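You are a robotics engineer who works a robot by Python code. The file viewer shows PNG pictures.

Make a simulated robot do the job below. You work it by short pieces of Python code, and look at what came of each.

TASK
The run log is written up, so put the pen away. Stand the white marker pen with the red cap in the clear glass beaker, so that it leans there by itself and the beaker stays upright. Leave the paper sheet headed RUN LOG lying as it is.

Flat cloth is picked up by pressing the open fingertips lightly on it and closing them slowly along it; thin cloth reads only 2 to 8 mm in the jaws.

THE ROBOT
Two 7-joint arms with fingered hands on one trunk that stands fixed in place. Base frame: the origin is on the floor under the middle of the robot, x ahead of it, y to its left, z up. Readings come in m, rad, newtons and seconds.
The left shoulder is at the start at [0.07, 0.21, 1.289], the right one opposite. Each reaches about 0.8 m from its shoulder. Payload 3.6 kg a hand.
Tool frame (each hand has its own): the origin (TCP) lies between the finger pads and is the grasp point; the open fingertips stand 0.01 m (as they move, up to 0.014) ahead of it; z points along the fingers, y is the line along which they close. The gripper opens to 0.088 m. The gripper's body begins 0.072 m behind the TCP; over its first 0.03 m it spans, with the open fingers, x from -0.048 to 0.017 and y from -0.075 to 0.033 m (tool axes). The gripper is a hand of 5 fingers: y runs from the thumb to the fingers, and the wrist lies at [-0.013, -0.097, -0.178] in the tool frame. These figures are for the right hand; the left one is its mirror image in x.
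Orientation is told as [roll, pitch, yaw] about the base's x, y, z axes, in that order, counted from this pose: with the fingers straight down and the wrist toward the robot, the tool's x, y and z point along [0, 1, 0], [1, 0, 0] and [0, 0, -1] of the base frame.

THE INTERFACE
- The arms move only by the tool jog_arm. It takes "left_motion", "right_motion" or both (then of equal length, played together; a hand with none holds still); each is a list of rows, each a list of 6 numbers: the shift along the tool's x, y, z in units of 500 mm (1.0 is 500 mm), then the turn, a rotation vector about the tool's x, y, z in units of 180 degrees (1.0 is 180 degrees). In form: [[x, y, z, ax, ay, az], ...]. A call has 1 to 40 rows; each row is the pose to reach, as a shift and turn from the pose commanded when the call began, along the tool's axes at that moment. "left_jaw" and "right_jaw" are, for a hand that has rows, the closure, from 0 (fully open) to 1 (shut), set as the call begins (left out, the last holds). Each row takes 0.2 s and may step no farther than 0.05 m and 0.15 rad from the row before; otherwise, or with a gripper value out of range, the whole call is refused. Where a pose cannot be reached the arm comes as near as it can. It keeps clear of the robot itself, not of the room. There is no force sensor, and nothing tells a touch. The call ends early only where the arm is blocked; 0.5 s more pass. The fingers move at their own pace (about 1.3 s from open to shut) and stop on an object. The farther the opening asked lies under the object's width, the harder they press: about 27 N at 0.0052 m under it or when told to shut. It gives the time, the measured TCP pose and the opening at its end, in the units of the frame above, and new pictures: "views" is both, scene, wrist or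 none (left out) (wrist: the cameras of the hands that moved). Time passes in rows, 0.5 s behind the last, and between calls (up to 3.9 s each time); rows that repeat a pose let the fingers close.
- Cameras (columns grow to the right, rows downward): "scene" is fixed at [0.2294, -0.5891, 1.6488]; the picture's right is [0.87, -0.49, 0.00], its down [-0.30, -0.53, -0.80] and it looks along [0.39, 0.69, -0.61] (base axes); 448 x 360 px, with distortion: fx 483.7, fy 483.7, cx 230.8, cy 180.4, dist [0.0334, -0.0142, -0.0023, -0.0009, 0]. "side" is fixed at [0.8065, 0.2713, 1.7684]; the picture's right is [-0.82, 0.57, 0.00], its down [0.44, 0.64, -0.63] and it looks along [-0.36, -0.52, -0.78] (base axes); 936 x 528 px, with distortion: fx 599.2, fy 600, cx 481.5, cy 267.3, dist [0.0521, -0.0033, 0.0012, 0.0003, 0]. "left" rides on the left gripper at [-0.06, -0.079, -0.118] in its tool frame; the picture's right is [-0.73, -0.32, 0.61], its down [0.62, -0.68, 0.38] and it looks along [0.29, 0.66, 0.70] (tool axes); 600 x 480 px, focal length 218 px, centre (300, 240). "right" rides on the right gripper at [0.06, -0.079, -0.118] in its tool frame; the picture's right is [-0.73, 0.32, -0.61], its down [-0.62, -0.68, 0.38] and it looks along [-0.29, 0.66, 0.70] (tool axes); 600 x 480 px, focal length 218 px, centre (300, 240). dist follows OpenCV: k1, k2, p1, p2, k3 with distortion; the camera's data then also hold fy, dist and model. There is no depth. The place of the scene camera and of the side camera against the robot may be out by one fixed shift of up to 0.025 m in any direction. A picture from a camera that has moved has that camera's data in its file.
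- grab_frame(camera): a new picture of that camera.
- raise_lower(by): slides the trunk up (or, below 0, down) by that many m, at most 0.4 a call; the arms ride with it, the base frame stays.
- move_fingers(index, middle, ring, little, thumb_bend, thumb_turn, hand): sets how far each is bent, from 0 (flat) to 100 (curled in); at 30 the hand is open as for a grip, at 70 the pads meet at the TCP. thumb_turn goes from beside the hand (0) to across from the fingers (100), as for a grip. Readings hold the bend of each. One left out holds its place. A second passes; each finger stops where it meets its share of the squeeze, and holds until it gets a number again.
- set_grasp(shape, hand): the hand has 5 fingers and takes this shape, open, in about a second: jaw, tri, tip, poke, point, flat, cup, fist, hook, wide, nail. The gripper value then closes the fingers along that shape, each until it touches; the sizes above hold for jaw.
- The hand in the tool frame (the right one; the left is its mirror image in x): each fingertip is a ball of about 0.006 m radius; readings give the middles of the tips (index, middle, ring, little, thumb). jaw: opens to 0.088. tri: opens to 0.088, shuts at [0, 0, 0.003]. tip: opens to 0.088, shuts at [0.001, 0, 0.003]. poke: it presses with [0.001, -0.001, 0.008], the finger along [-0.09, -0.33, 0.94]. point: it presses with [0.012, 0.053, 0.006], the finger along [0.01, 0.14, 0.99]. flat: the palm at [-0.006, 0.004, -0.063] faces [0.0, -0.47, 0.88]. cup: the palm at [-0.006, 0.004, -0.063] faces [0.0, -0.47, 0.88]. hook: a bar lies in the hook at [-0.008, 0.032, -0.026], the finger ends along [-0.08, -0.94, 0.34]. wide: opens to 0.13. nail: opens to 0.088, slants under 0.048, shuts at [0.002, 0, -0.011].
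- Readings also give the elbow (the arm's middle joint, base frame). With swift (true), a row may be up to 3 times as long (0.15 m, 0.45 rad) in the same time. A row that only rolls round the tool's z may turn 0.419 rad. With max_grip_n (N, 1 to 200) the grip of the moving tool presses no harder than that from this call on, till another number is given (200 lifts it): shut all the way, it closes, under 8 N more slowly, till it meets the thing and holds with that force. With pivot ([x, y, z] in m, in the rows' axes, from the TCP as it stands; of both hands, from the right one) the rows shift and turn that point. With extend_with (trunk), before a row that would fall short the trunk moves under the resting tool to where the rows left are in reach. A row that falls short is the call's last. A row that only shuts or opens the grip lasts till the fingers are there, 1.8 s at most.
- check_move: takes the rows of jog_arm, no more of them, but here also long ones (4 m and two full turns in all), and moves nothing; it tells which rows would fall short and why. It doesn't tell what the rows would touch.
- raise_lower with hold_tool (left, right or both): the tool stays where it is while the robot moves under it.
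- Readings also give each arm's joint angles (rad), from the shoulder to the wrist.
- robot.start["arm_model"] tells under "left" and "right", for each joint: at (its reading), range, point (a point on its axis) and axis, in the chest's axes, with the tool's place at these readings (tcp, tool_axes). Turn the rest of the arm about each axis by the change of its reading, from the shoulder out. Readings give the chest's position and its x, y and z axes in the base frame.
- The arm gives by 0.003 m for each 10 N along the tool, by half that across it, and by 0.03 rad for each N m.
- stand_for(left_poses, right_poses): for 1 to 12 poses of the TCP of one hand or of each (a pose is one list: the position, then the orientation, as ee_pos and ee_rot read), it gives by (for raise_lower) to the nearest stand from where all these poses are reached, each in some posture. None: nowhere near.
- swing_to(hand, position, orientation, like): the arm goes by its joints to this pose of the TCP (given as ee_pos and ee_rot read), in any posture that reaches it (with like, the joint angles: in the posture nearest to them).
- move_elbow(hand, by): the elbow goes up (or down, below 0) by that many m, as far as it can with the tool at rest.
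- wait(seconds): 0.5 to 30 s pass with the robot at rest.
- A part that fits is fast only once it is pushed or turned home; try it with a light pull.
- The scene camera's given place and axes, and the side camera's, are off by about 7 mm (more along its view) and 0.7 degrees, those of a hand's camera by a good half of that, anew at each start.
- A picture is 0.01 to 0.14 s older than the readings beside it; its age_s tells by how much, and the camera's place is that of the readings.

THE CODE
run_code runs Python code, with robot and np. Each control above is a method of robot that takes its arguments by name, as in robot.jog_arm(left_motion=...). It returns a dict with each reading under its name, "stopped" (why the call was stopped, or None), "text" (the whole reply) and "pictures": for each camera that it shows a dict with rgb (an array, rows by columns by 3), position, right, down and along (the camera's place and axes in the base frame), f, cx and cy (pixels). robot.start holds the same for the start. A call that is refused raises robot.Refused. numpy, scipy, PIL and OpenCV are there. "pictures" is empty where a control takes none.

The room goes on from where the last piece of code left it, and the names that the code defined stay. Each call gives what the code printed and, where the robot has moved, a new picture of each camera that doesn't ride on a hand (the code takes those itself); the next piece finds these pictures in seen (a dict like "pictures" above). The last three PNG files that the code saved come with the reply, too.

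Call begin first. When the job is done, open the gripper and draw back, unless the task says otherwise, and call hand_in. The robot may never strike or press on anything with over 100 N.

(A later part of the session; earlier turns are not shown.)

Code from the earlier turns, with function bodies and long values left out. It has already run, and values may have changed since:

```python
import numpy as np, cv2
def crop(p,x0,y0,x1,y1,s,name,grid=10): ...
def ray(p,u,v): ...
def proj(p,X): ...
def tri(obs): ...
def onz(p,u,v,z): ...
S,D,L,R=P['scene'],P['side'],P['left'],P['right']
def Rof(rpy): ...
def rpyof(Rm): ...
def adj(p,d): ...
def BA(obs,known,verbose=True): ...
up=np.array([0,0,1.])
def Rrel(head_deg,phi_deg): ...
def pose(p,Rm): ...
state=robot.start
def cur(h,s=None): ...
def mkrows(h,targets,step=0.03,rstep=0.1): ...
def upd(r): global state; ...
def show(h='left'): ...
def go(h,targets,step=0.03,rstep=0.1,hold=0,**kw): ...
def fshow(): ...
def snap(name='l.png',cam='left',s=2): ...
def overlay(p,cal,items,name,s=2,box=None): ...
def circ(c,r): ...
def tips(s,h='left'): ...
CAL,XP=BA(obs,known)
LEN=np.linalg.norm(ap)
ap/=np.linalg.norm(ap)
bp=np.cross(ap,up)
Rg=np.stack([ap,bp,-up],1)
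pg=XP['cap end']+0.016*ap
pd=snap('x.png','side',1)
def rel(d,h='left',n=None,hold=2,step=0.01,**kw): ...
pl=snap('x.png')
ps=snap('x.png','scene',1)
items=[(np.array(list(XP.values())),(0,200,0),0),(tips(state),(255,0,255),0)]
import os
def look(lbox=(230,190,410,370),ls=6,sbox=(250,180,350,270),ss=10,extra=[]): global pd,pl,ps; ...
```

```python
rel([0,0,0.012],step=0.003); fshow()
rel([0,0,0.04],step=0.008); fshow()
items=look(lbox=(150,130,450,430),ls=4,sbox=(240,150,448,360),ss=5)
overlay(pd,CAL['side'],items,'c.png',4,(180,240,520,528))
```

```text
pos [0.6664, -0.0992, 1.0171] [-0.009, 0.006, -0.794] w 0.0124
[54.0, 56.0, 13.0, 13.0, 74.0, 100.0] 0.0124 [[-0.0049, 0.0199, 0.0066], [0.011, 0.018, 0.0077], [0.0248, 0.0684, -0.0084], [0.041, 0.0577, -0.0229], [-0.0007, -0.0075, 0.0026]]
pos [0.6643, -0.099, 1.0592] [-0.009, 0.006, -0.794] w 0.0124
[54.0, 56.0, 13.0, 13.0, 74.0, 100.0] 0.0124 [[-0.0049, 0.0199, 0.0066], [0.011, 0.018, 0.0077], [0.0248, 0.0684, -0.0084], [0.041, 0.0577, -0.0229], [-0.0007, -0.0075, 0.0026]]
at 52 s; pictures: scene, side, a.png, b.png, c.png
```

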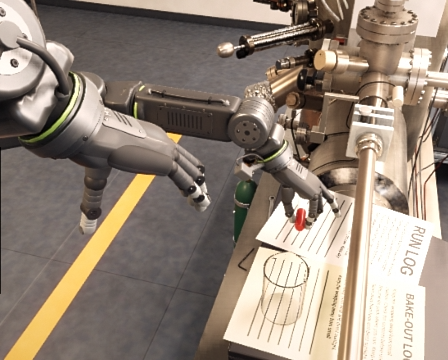

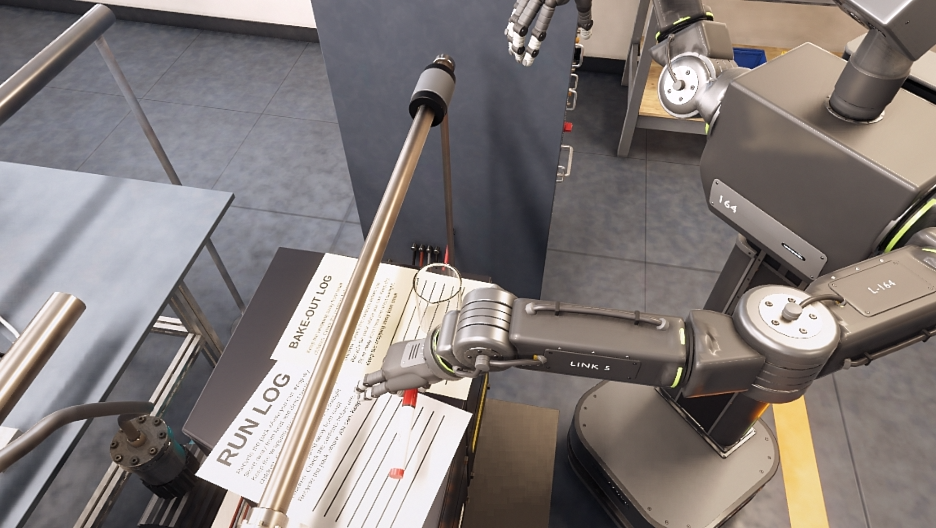

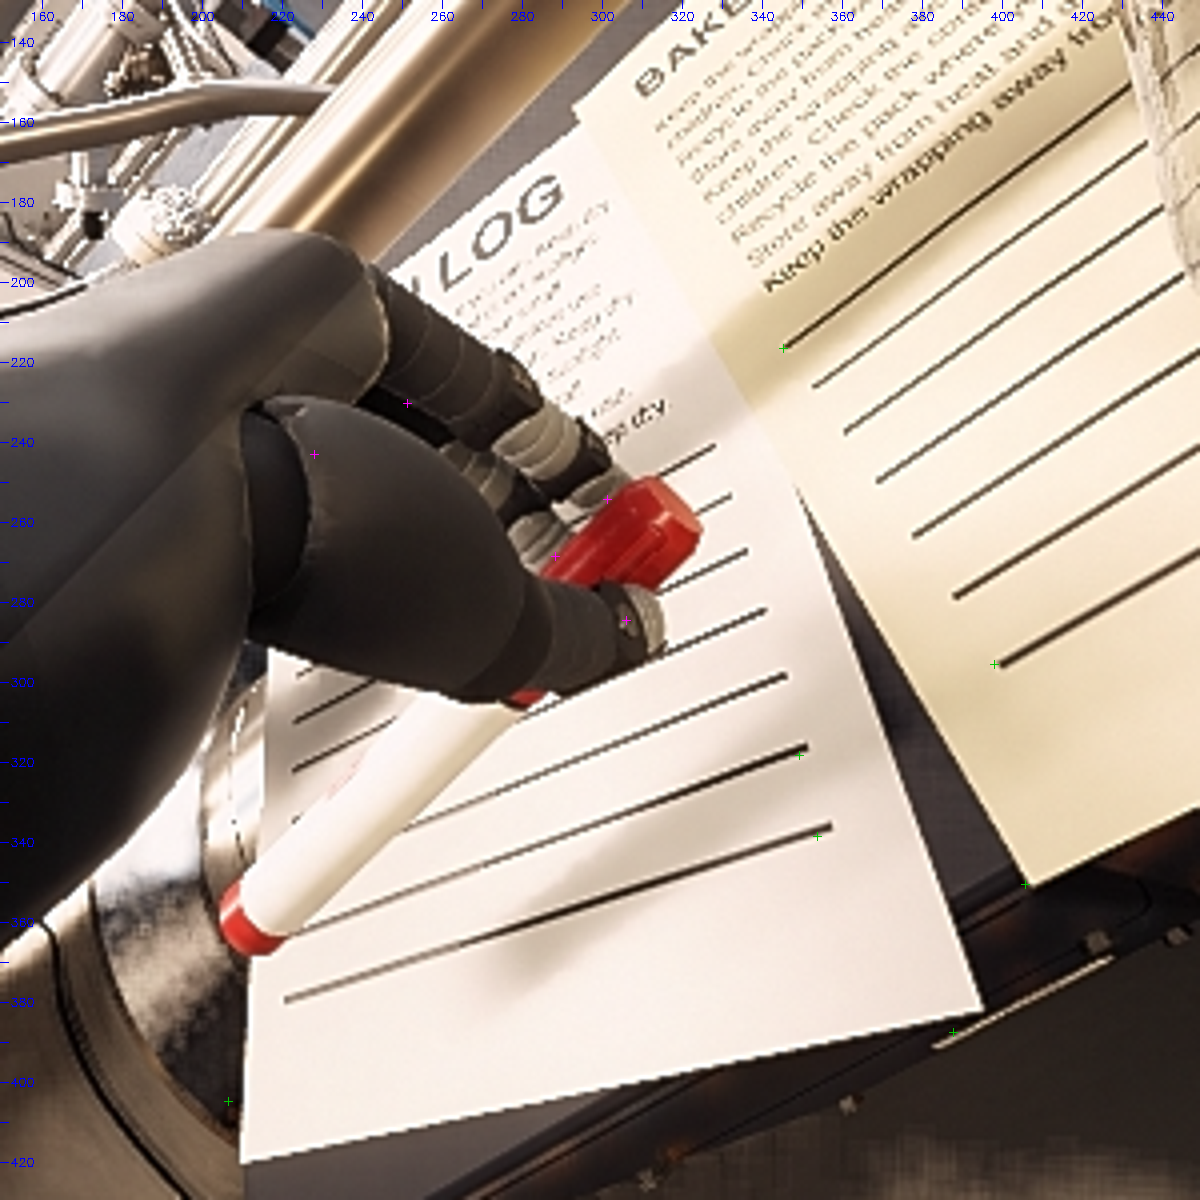

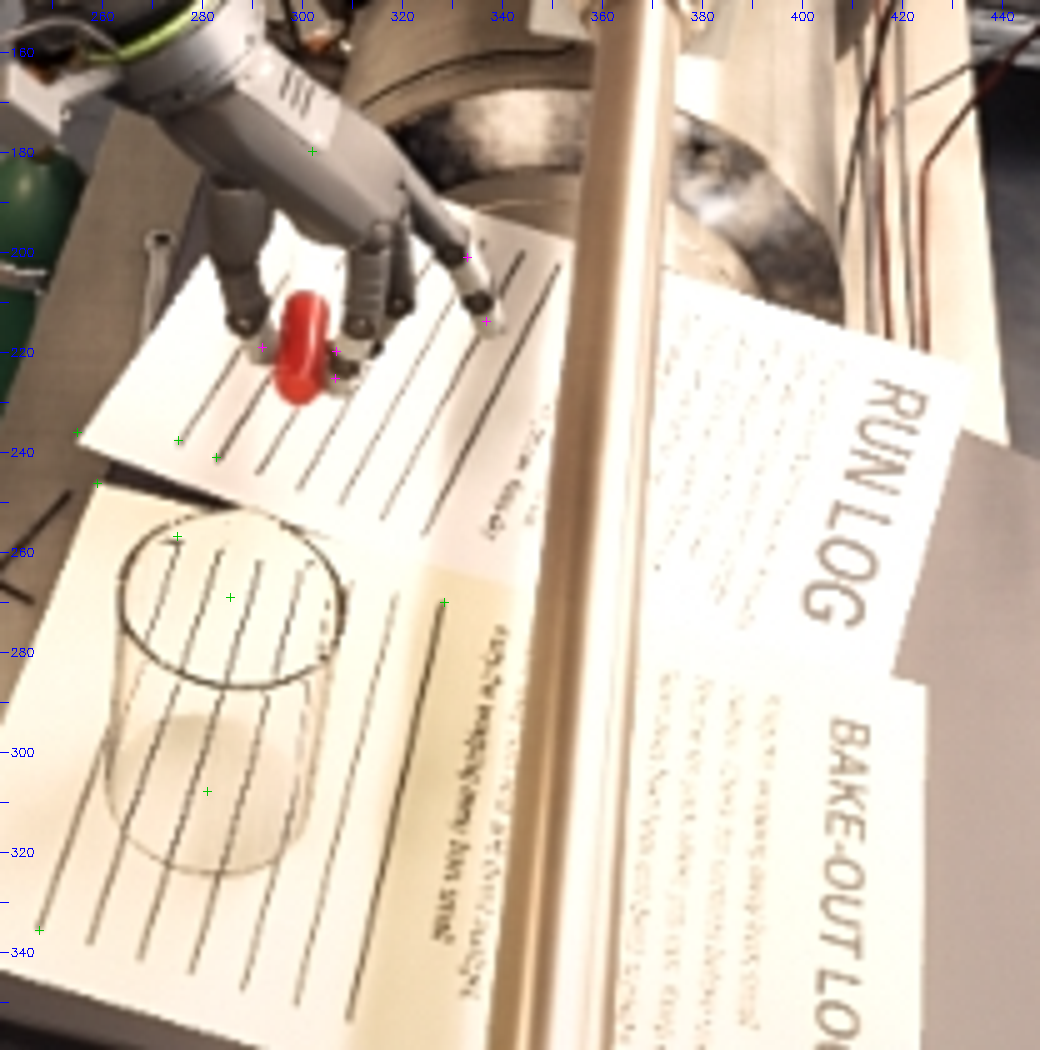

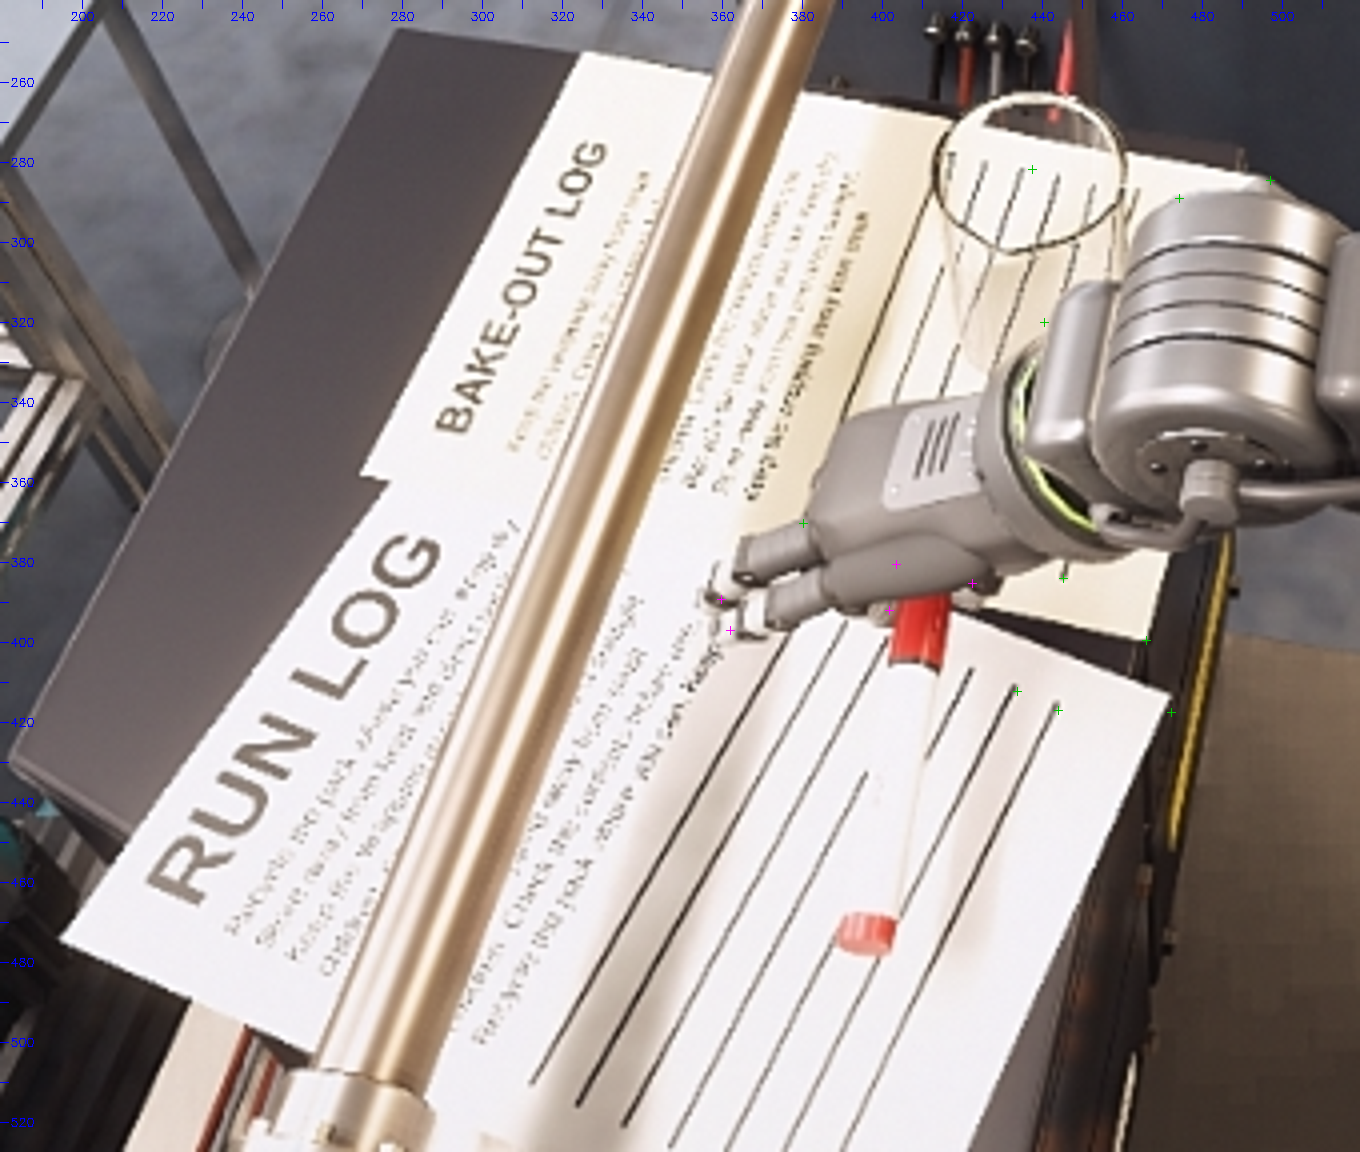

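```python
Dc=adj(D,CAL['side']); Sc=adj(S,CAL['scene']); Lc=adj(pl,CAL['left'])
ZP=0.993
A0=onz(Dc,472.7,417.5,ZP);B0=onz(Dc,197,457,ZP);A1=onz(Dc,472.2,412.7,ZP);B1=onz(Dc,194.3,474.2,ZP)
print(A0,B0,A1,B1,np.linalg.norm(A0-B0),np.linalg.norm(A1-B1))
print('turn deg',np.degrees(np.arctan2(*(B1-A1)[1::-1])-np.arctan2(*(B0-A0)[1::-1])),'centre shift',(A1+B1-A0-B0)/2)
ce,e1=tri([(Lc,319,256.5),(Sc,298.9,227.1)]); cj,e2=tri([(Dc,408,405),(Sc,300.7,211.1)]); tl,e3=tri([(Lc,211.5,359.75),(Dc,396,474)])
print(ce,e1,cj,e2,tl,e3,np.linalg.norm(tl-ce))
p,Rm=cur('left')
ce_t=Rm.T@(ce-p); tl_t=Rm.T@(tl-p); print(ce_t,Rm.T@(cj-p),tl_t)
crop(D,170,330,330,500,6,'a.png')
```

```text
[ 0.6133 -0.0441  0.993 ] [ 0.9397 -0.2066  0.993 ] [ 0.6099 -0.0503  0.993 ] [ 0.9496 -0.1861  0.993 ] 0.3646834210202115 0.3658909965005297
turn deg 4.679168588611773 centre shift [0.0032 0.0071 0.    ]
[ 0.6573 -0.1161  1.0542] [0.001, 0.001] [ 0.6876 -0.0819  1.0538] [0.0002, 0.0002] [ 0.7434 -0.0143  1.0488] [0.0008, 0.0008] 0.1334444836459138
[-0.0169  0.0074  0.0051] [0.0287 0.0042 0.0051] [ 0.1159 -0.0049  0.0093]
at 52 s; pictures: a.png
```

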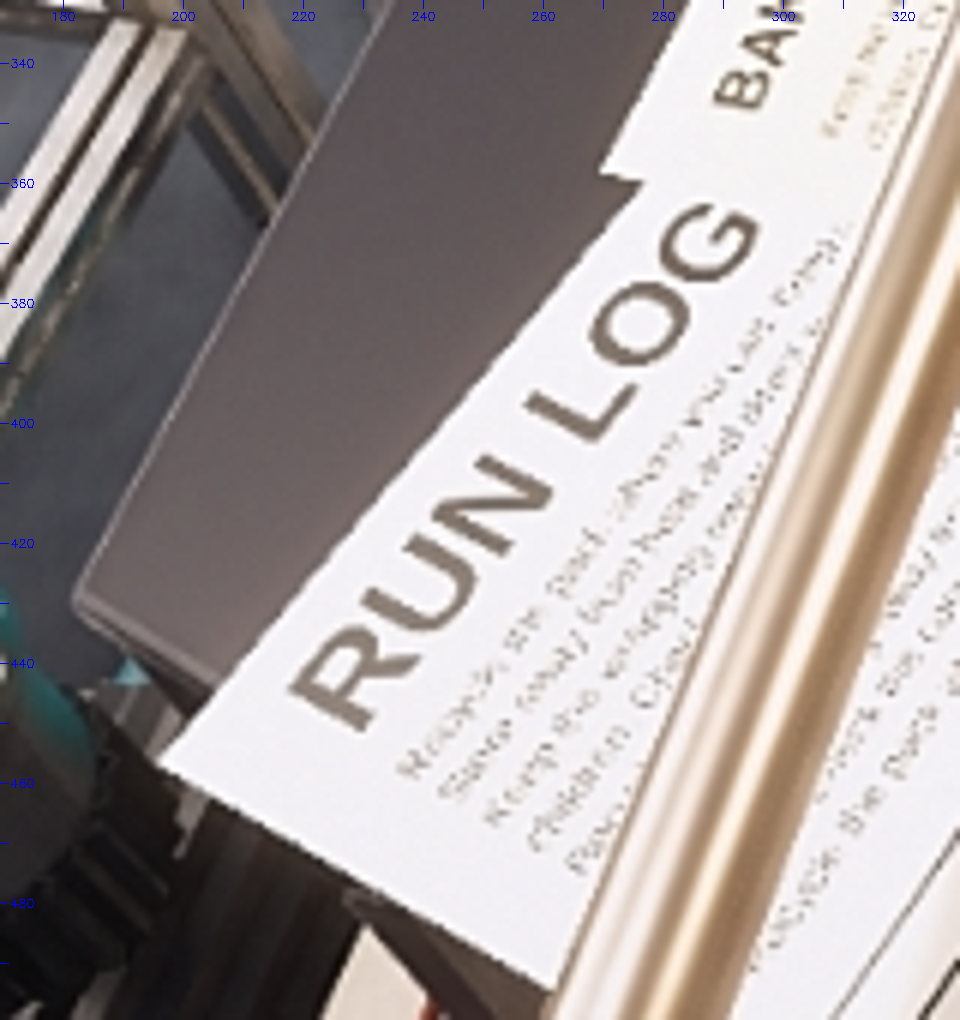

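```python
def penframe(ce_t,tl_t):
    x=(tl_t-ce_t)/np.linalg.norm(tl_t-ce_t); z=np.array([0,0,1.]); z=z-x*(z@x); z/=np.linalg.norm(z); return np.stack([x,np.cross(z,x),z],1)
Fp=penframe(ce_t,tl_t)
HEAD,PHI=-90,18
f=np.array([np.cos(np.radians(HEAD)),np.sin(np.radians(HEAD)),0])
Rr=Rrel(HEAD,PHI)@Fp.T
bc=(XP['rim c']+XP['bottom c'])/2; bc[2]=0
def tcp_for_tail(t,Rm=None): return np.array(t)-(Rr if Rm is None else Rm)@tl_t
p_end=tcp_for_tail(bc-0.017*f+[0,0,1.000]); p_in=tcp_for_tail(bc+[0,0,1.09]); p_above=tcp_for_tail(bc+[0,0,1.125])
print(p_end,p_in,p_above,rpyof(Rr))
p,Rm=cur('left')
w1=p+0.14*up-0.035*bp; w2=np.array([0.585,-0.16,1.245])
print(robot.check_move(left_motion=mkrows('left',[(w1,Rm),(w2,Rr),(p_above,Rr),(p_in,Rr),(p_end,Rr)],0.04,0.1))['text'])
r=go('left',[(w1,Rm),(w2,Rr)],0.02,0.07,hold=2); show()
def penitem():
    p,Rm=cur('left'); return [(np.array([p+Rm@ce_t,p+Rm@tl_t]),(0,120,255),0),(circ(XP['rim c'],0.035),(0,200,0),1)]
items=look(lbox=(100,130,500,480),ls=3,sbox=(200,100,380,340),ss=5,extra=penitem())
```

```text
[ 0.5565 -0.2213  1.1121] [ 0.5565 -0.2383  1.2021] [ 0.5565 -0.2383  1.2371] [-1.2236 -0.0864 -0.0312]
every row is in reach
left fingertips at the last pose, as now bent (base frame): [[0.575, -0.229, 1.114], [0.575, -0.226, 1.098], [0.627, -0.208, 1.095], [0.618, -0.188, 1.085], [0.549, -0.224, 1.108]]
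err [ 0.0004 -0.0011 -0.0026] [-0.0016 -0.0066 -0.0019]
t 57.9 left pos [0.5854, -0.1611, 1.2424] rot [-1.225, -0.093, -0.033] w 0.0121 
 q [1.649, 0.323, -1.464, 1.569, 0.864, -0.487, 2.079] elbow [0.3682, 0.2817, 1.2426] chest [0.002, -0.002, 1.2158] 
 bend [54.0, 56.0, 13.0, 13.0, 74.0, 100.0] tips [[-0.0049, 0.0199, 0.0066], [0.011, 0.018, 0.0077], [0.0248, 0.0684, -0.0084], [0.041, 0.0577, -0.0229], [0.0011, -0.0071, 0.0029]]
at 58 s; pictures: scene, side, a.png, b.png
```

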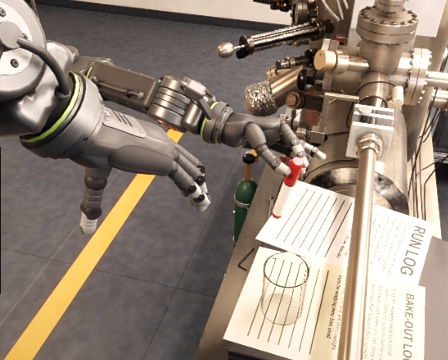

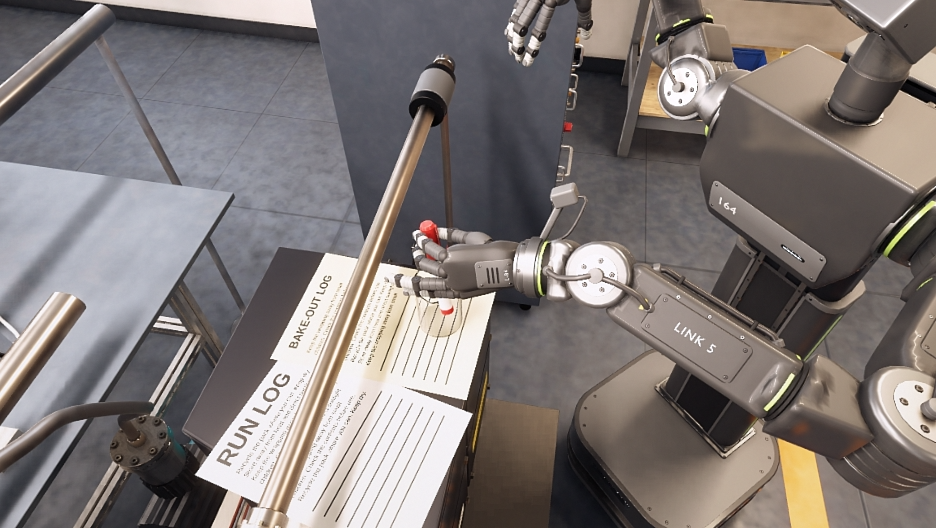

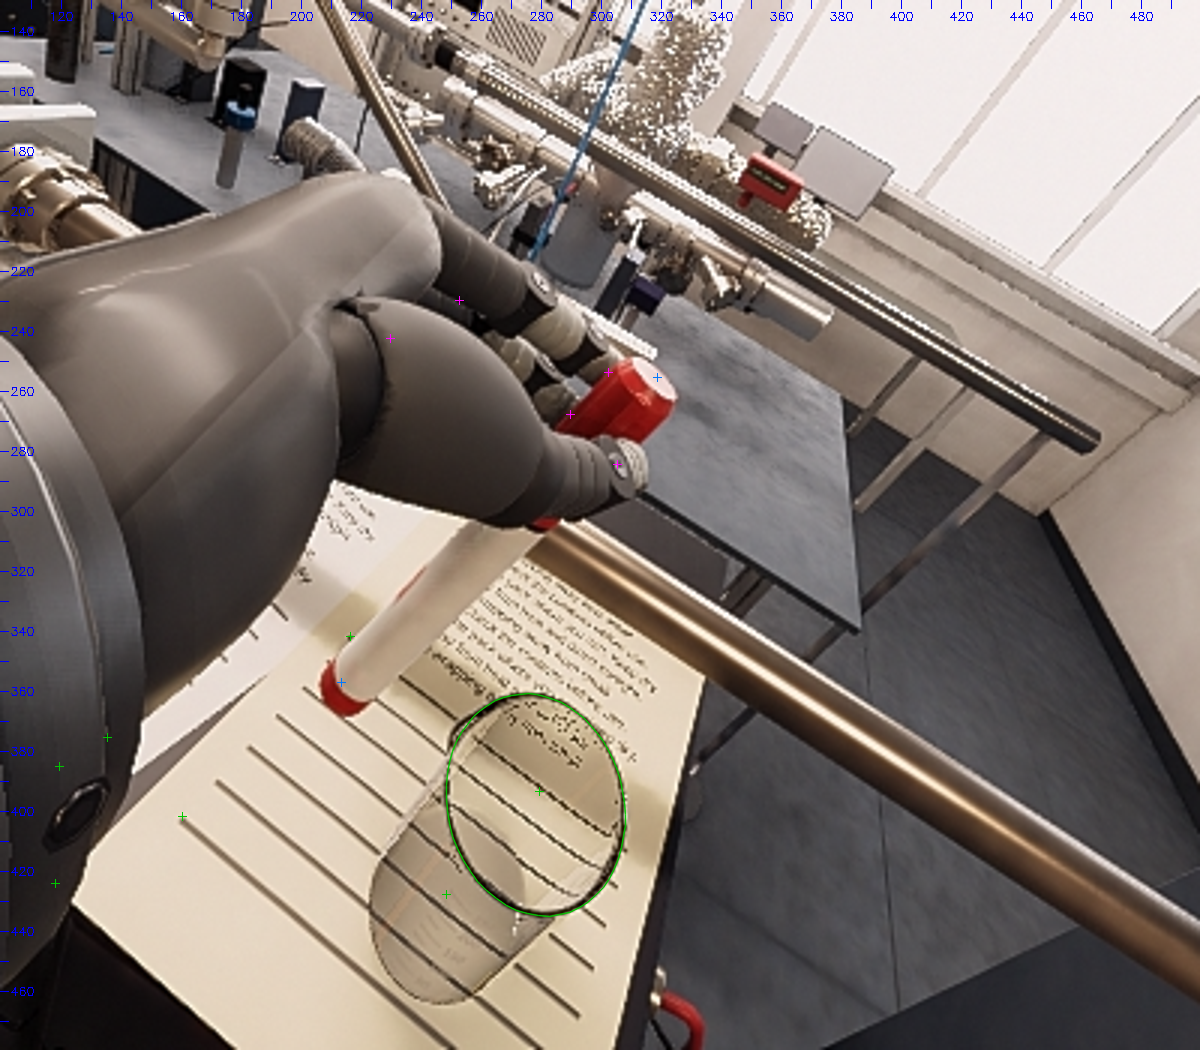

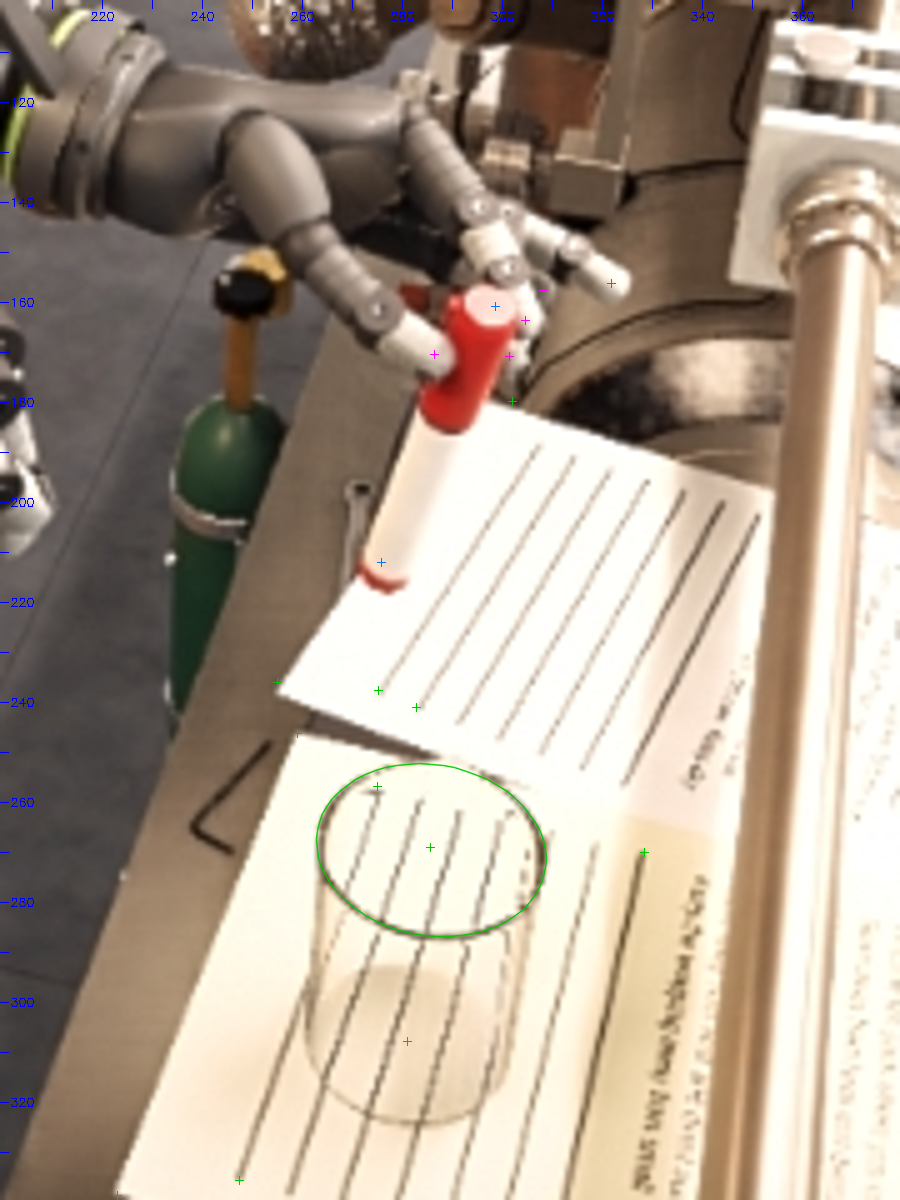

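```python
crop(pd,400,200,490,340,8,'c.png')
Lc=adj(pl,CAL['left'])
tl,e=tri([(Lc,213.8,360.2),(Sc,276.3,214.7),(Dc,447,310)]); p,Rm=cur('left'); print(Rm.T@(tl-p),e)
r=go('left',[(p_above,Rr),(p_in,Rr)],0.012,0.07,hold=2); show()
items=look(lbox=(100,180,400,480),ls=4,sbox=(220,150,380,340),ss=6,extra=penitem())
overlay(pd,CAL['side'],items,'c.png',6,(360,180,520,350))
```

```text
[ 0.1184 -0.006   0.0129] [0.0011, 0.0005, 0.0008]
err [-0.0018  0.0002 -0.0004] [ 0.0047  0.0032 -0.0004]
t 61.1 left pos [0.5547, -0.2381, 1.2017] rot [-1.219, -0.083, -0.032] w 0.0121 
 q [1.51, 0.117, -1.424, 1.517, 0.574, -0.597, 2.236] elbow [0.3795, 0.218, 1.2058] chest [0.0027, -0.0018, 1.2211] 
 bend [54.0, 56.0, 13.0, 13.0, 74.0, 100.0] tips [[-0.0049, 0.0199, 0.0066], [0.011, 0.018, 0.0077], [0.0248, 0.0684, -0.0084], [0.041, 0.0577, -0.0229], [0.0011, -0.0071, 0.0029]]
at 61 s; pictures: scene, side, a.png, b.png, c.png
```

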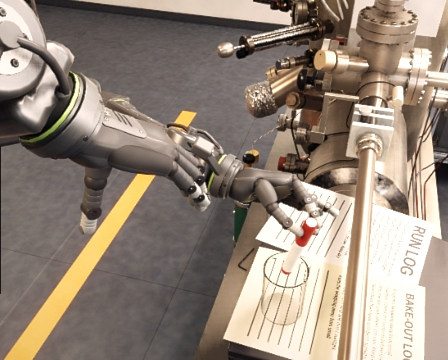

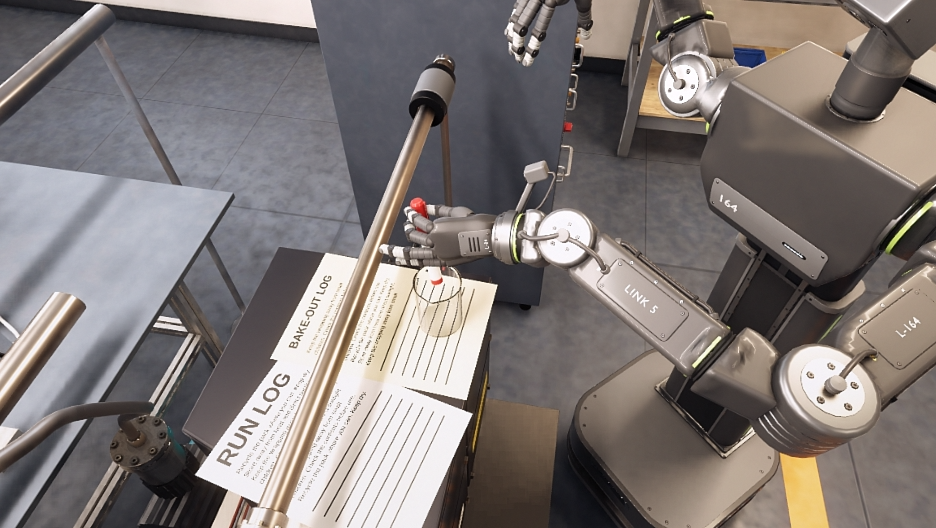

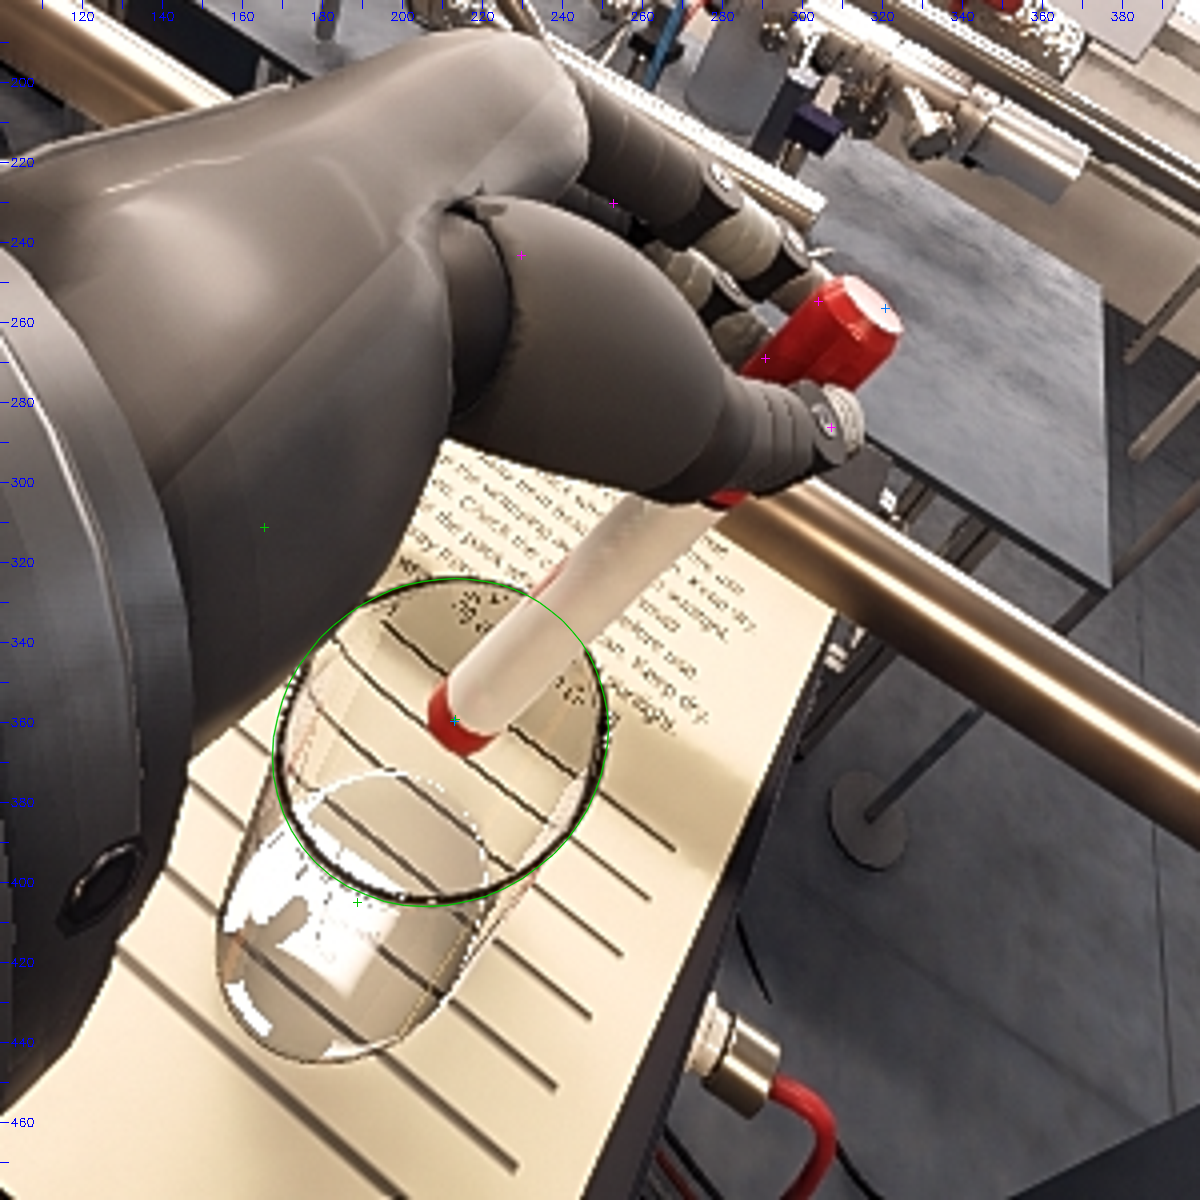

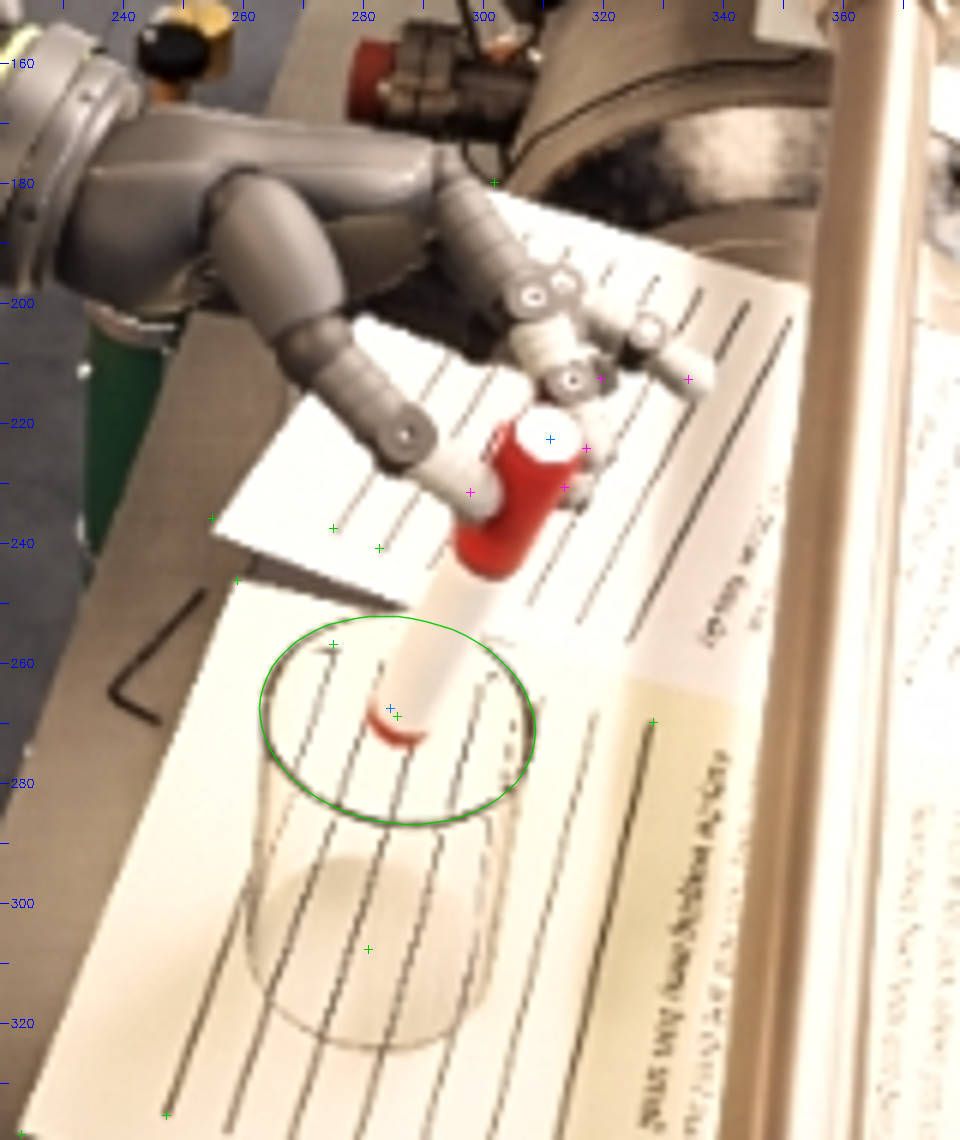

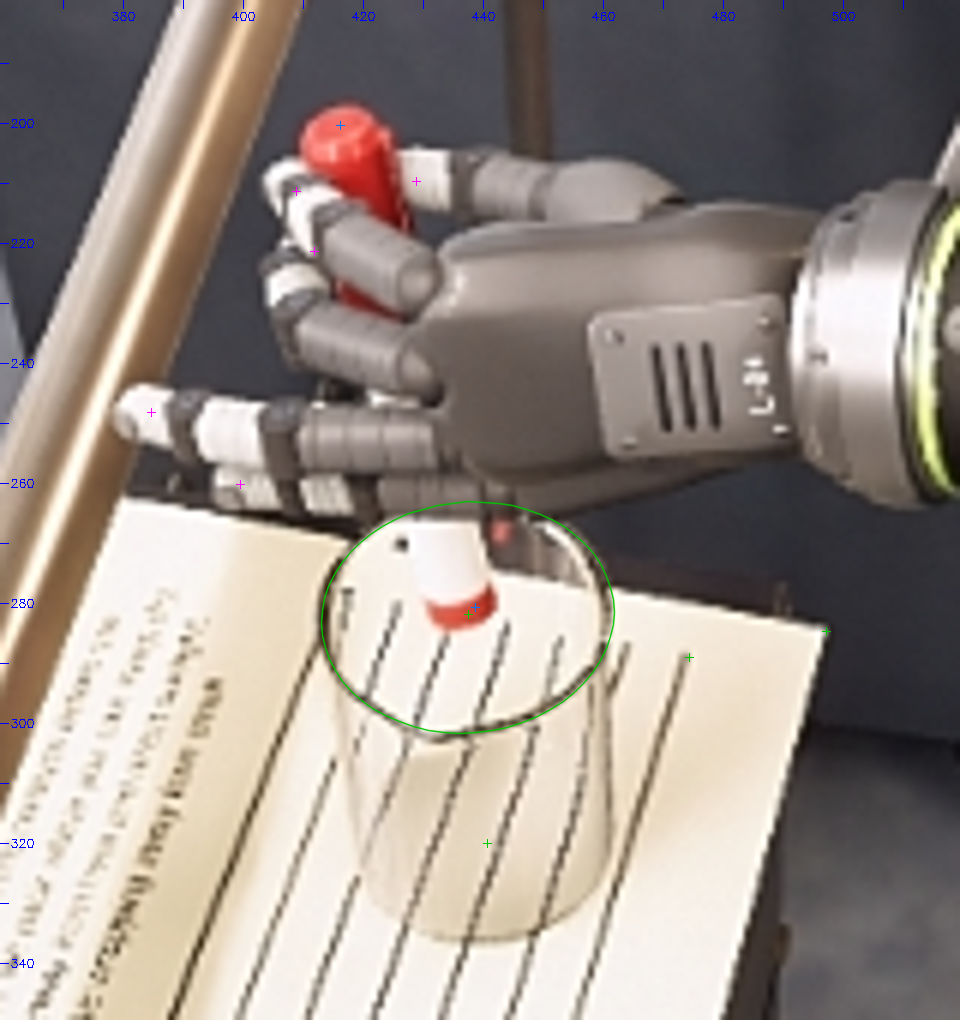

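```python
print('spout',onz(Dc,432,302.5,1.087))
tl_t=np.array([0.1175,-0.0055,0.012])
r=go('left',[(tcp_for_tail(bc-0.013*f+[0,0,1.018]),Rr)],0.008,0.07,hold=2)
upd(robot.move_fingers(hand='left',little=2,ring=9)); show(); print(tips(state))
items=look(lbox=(100,180,400,480),ls=4,sbox=(220,180,380,340),ss=7,extra=penitem())
overlay(pd,CAL['side'],items,'c.png',7,(370,210,510,350))
```

```text
spout [ 0.5876 -0.1814  1.087 ]
err [-0.0008 -0.0002  0.0005] [ 0.0025 -0.0047 -0.0036]
t 64.8 left pos [0.5562, -0.2237, 1.1332] rot [-1.221, -0.091, -0.035] w 0.0125 
 q [1.342, 0.162, -1.433, 1.548, 0.38, -0.543, 2.271] elbow [0.3696, 0.2337, 1.1559] chest [0.0025, -0.0011, 1.22] 
 bend [57.0, 60.0, 9.0, 0.0, 68.0, 100.0] tips [[-0.005, 0.0147, 0.006], [0.0105, 0.0146, 0.0071], [0.026, 0.0746, -0.0115], [0.044, 0.063, -0.0304], [0.0008, -0.0117, 0.0025]]
[[ 0.5703 -0.2315  1.1372]
 [ 0.5717 -0.2273  1.1223]
 [ 0.633  -0.2067  1.1196]
 [ 0.6232 -0.1824  1.1081]
 [ 0.5446 -0.2254  1.1305]]
at 65 s; pictures: scene, side, a.png, b.png, c.png
```

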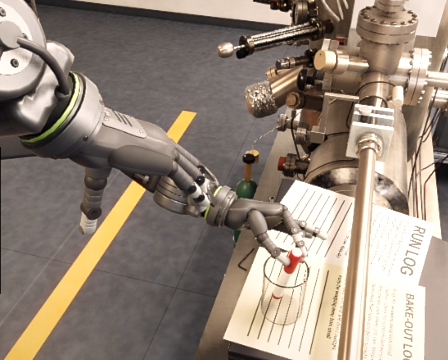

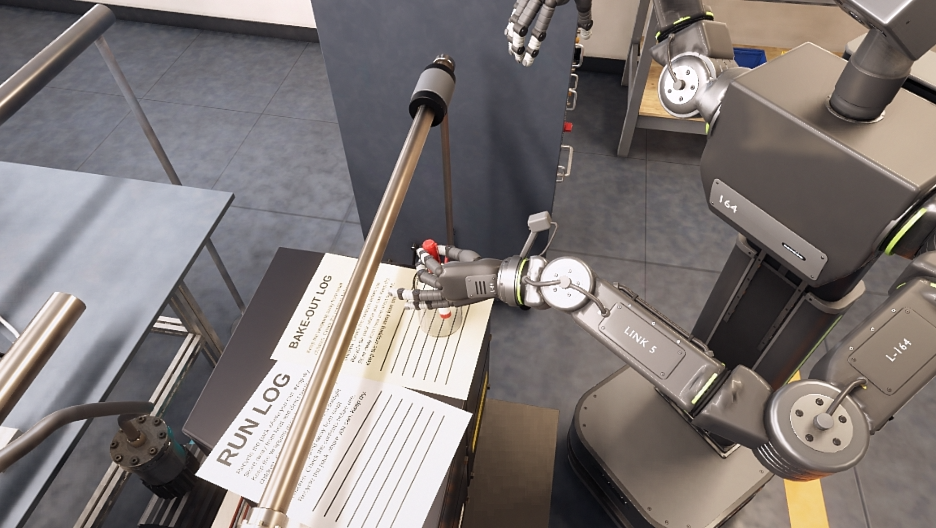

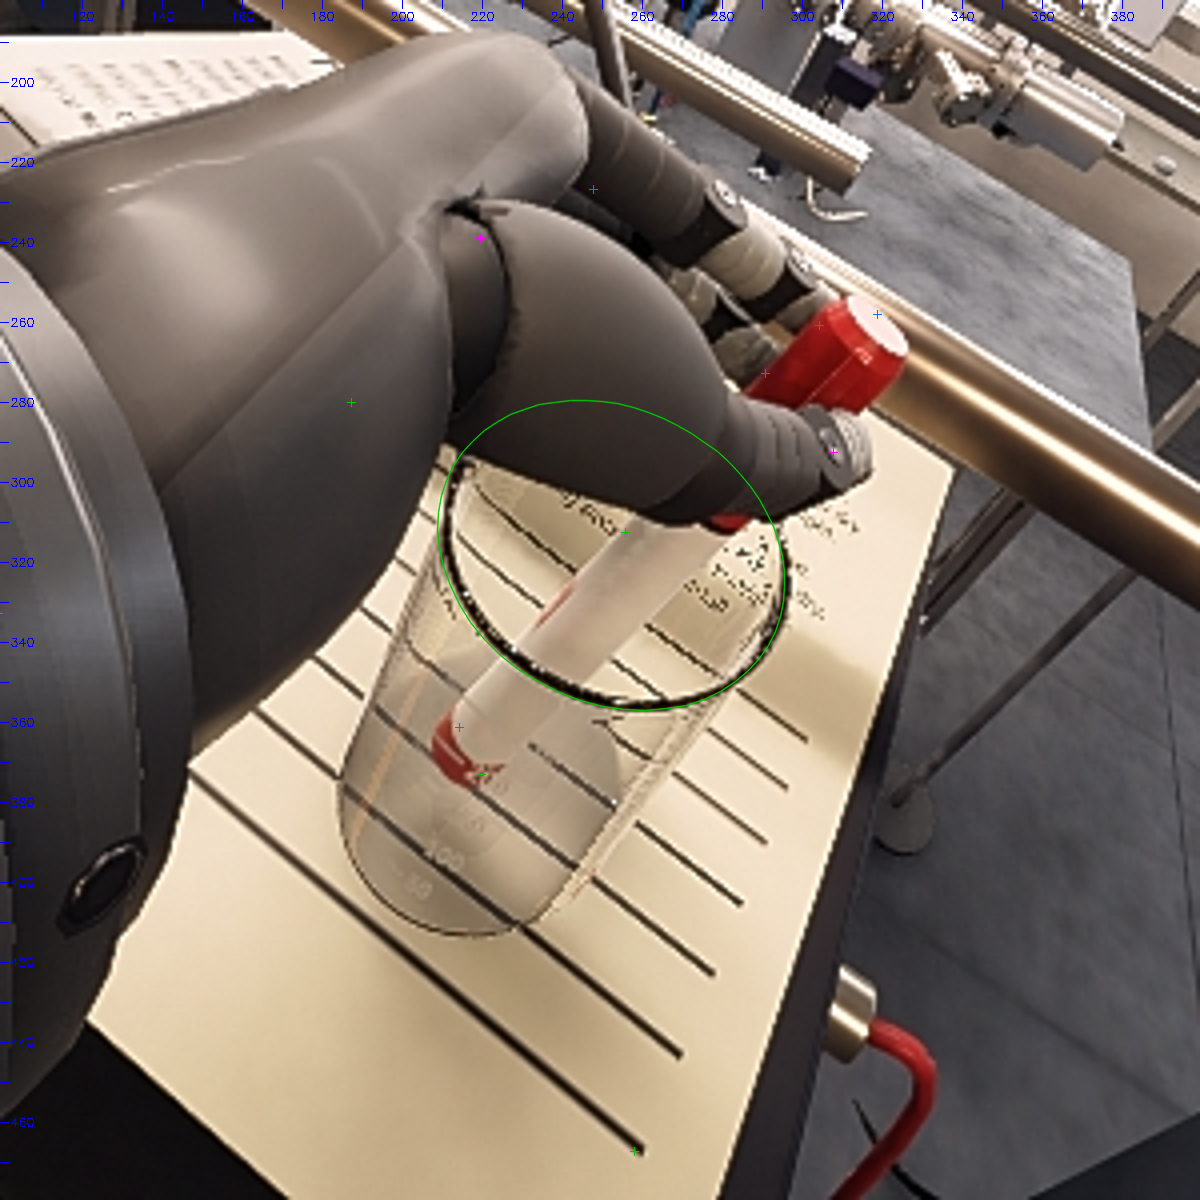

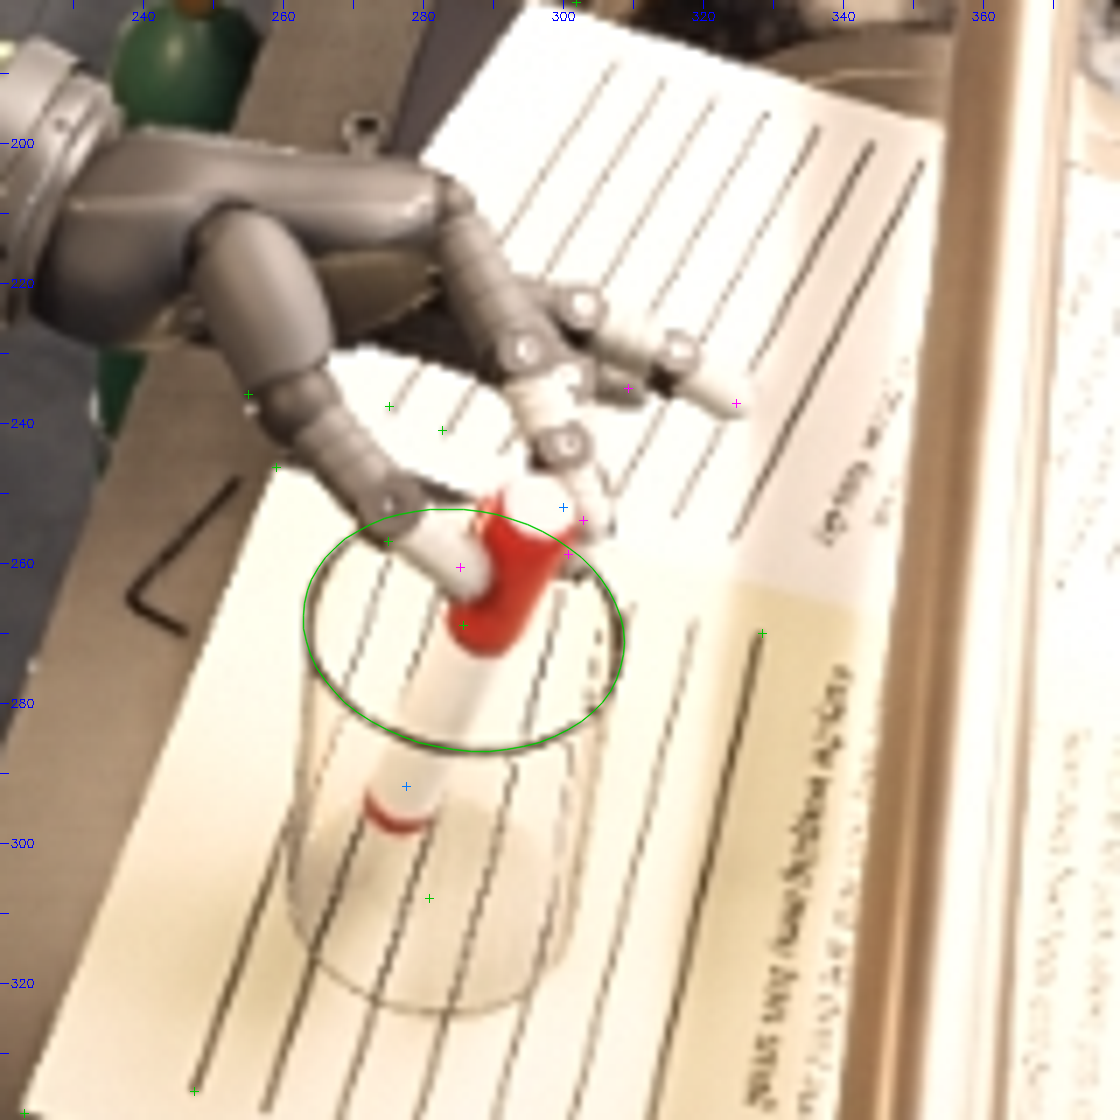

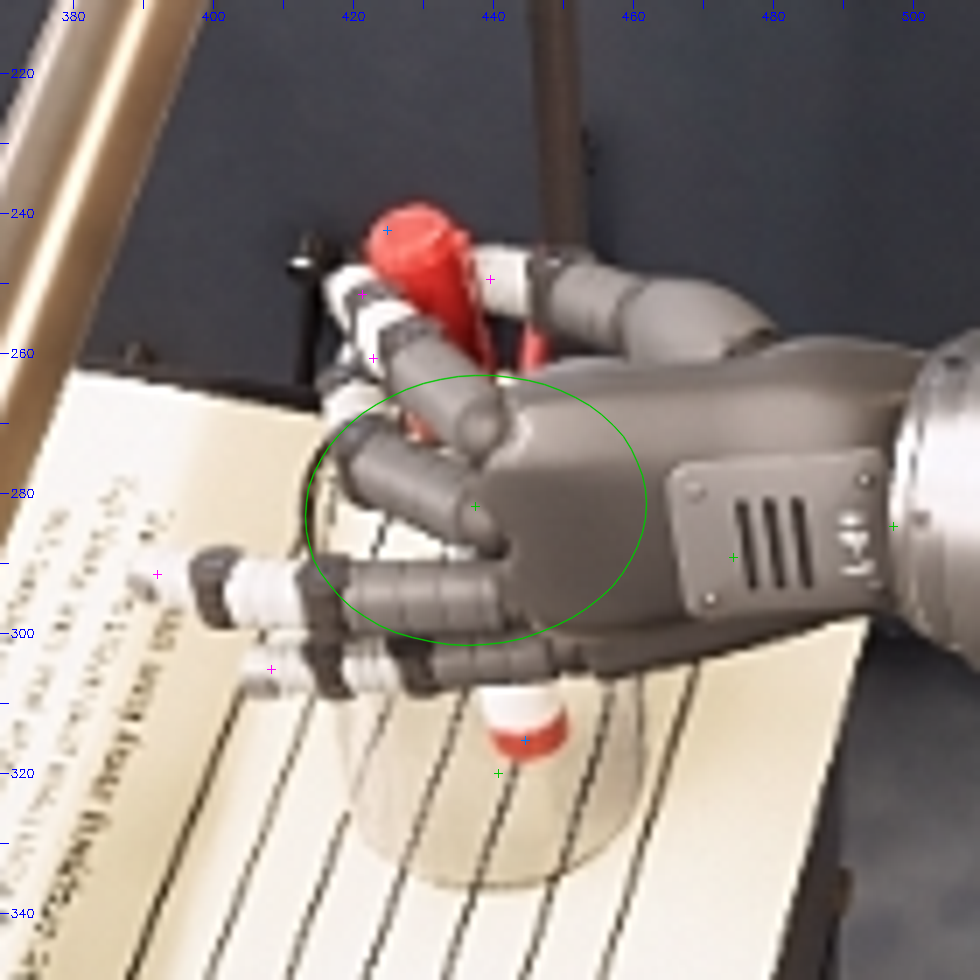

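```python
tl,e=tri([(Sc,277,293.5),(Dc,444.7,314.5)]); print(tl,e,tl-bc)
ce,e=tri([(Sc,296.3,251.5),(Dc,428.8,242.5)]); print(ce,e,np.linalg.norm(ce-tl))
p,Rm=cur('left'); tl_t=Rm.T@(tl-p); ce_t=Rm.T@(ce-p)
dz=float(np.clip(1.0005-tl[2],-0.019,0)); dy=float(np.clip((bc[1]+0.0165)-tl[1],-0.004,0.004)); dx=float(np.clip(bc[0]-tl[0],-0.003,0.003)); print(dx,dy,dz)
rel([dx,dy,dz],step=0.003); print(tips(state))
items=look(lbox=(150,220,380,450),ls=5,sbox=(220,180,380,340),ss=7,extra=penitem())
overlay(pd,CAL['side'],items,'c.png',7,(370,210,510,350))
```

```text
[ 0.5604 -0.1966  1.017 ] [0.0003, 0.0003] [-0.0019  0.0112  1.017 ]
[ 0.5576 -0.2313  1.1478] [0.0002, 0.0002] 0.13536068702477394
0.001916730384577403 0.004 -0.016528388175520492
pos [0.5593, -0.218, 1.1162] [-1.221, -0.091, -0.035] w 0.0124
[[ 0.5734 -0.2258  1.1202]
 [ 0.5748 -0.2216  1.1053]
 [ 0.6361 -0.201   1.1026]
 [ 0.6274 -0.1771  1.0907]
 [ 0.5471 -0.2199  1.1131]]
at 67 s; pictures: scene, side, a.png, b.png, c.png
```

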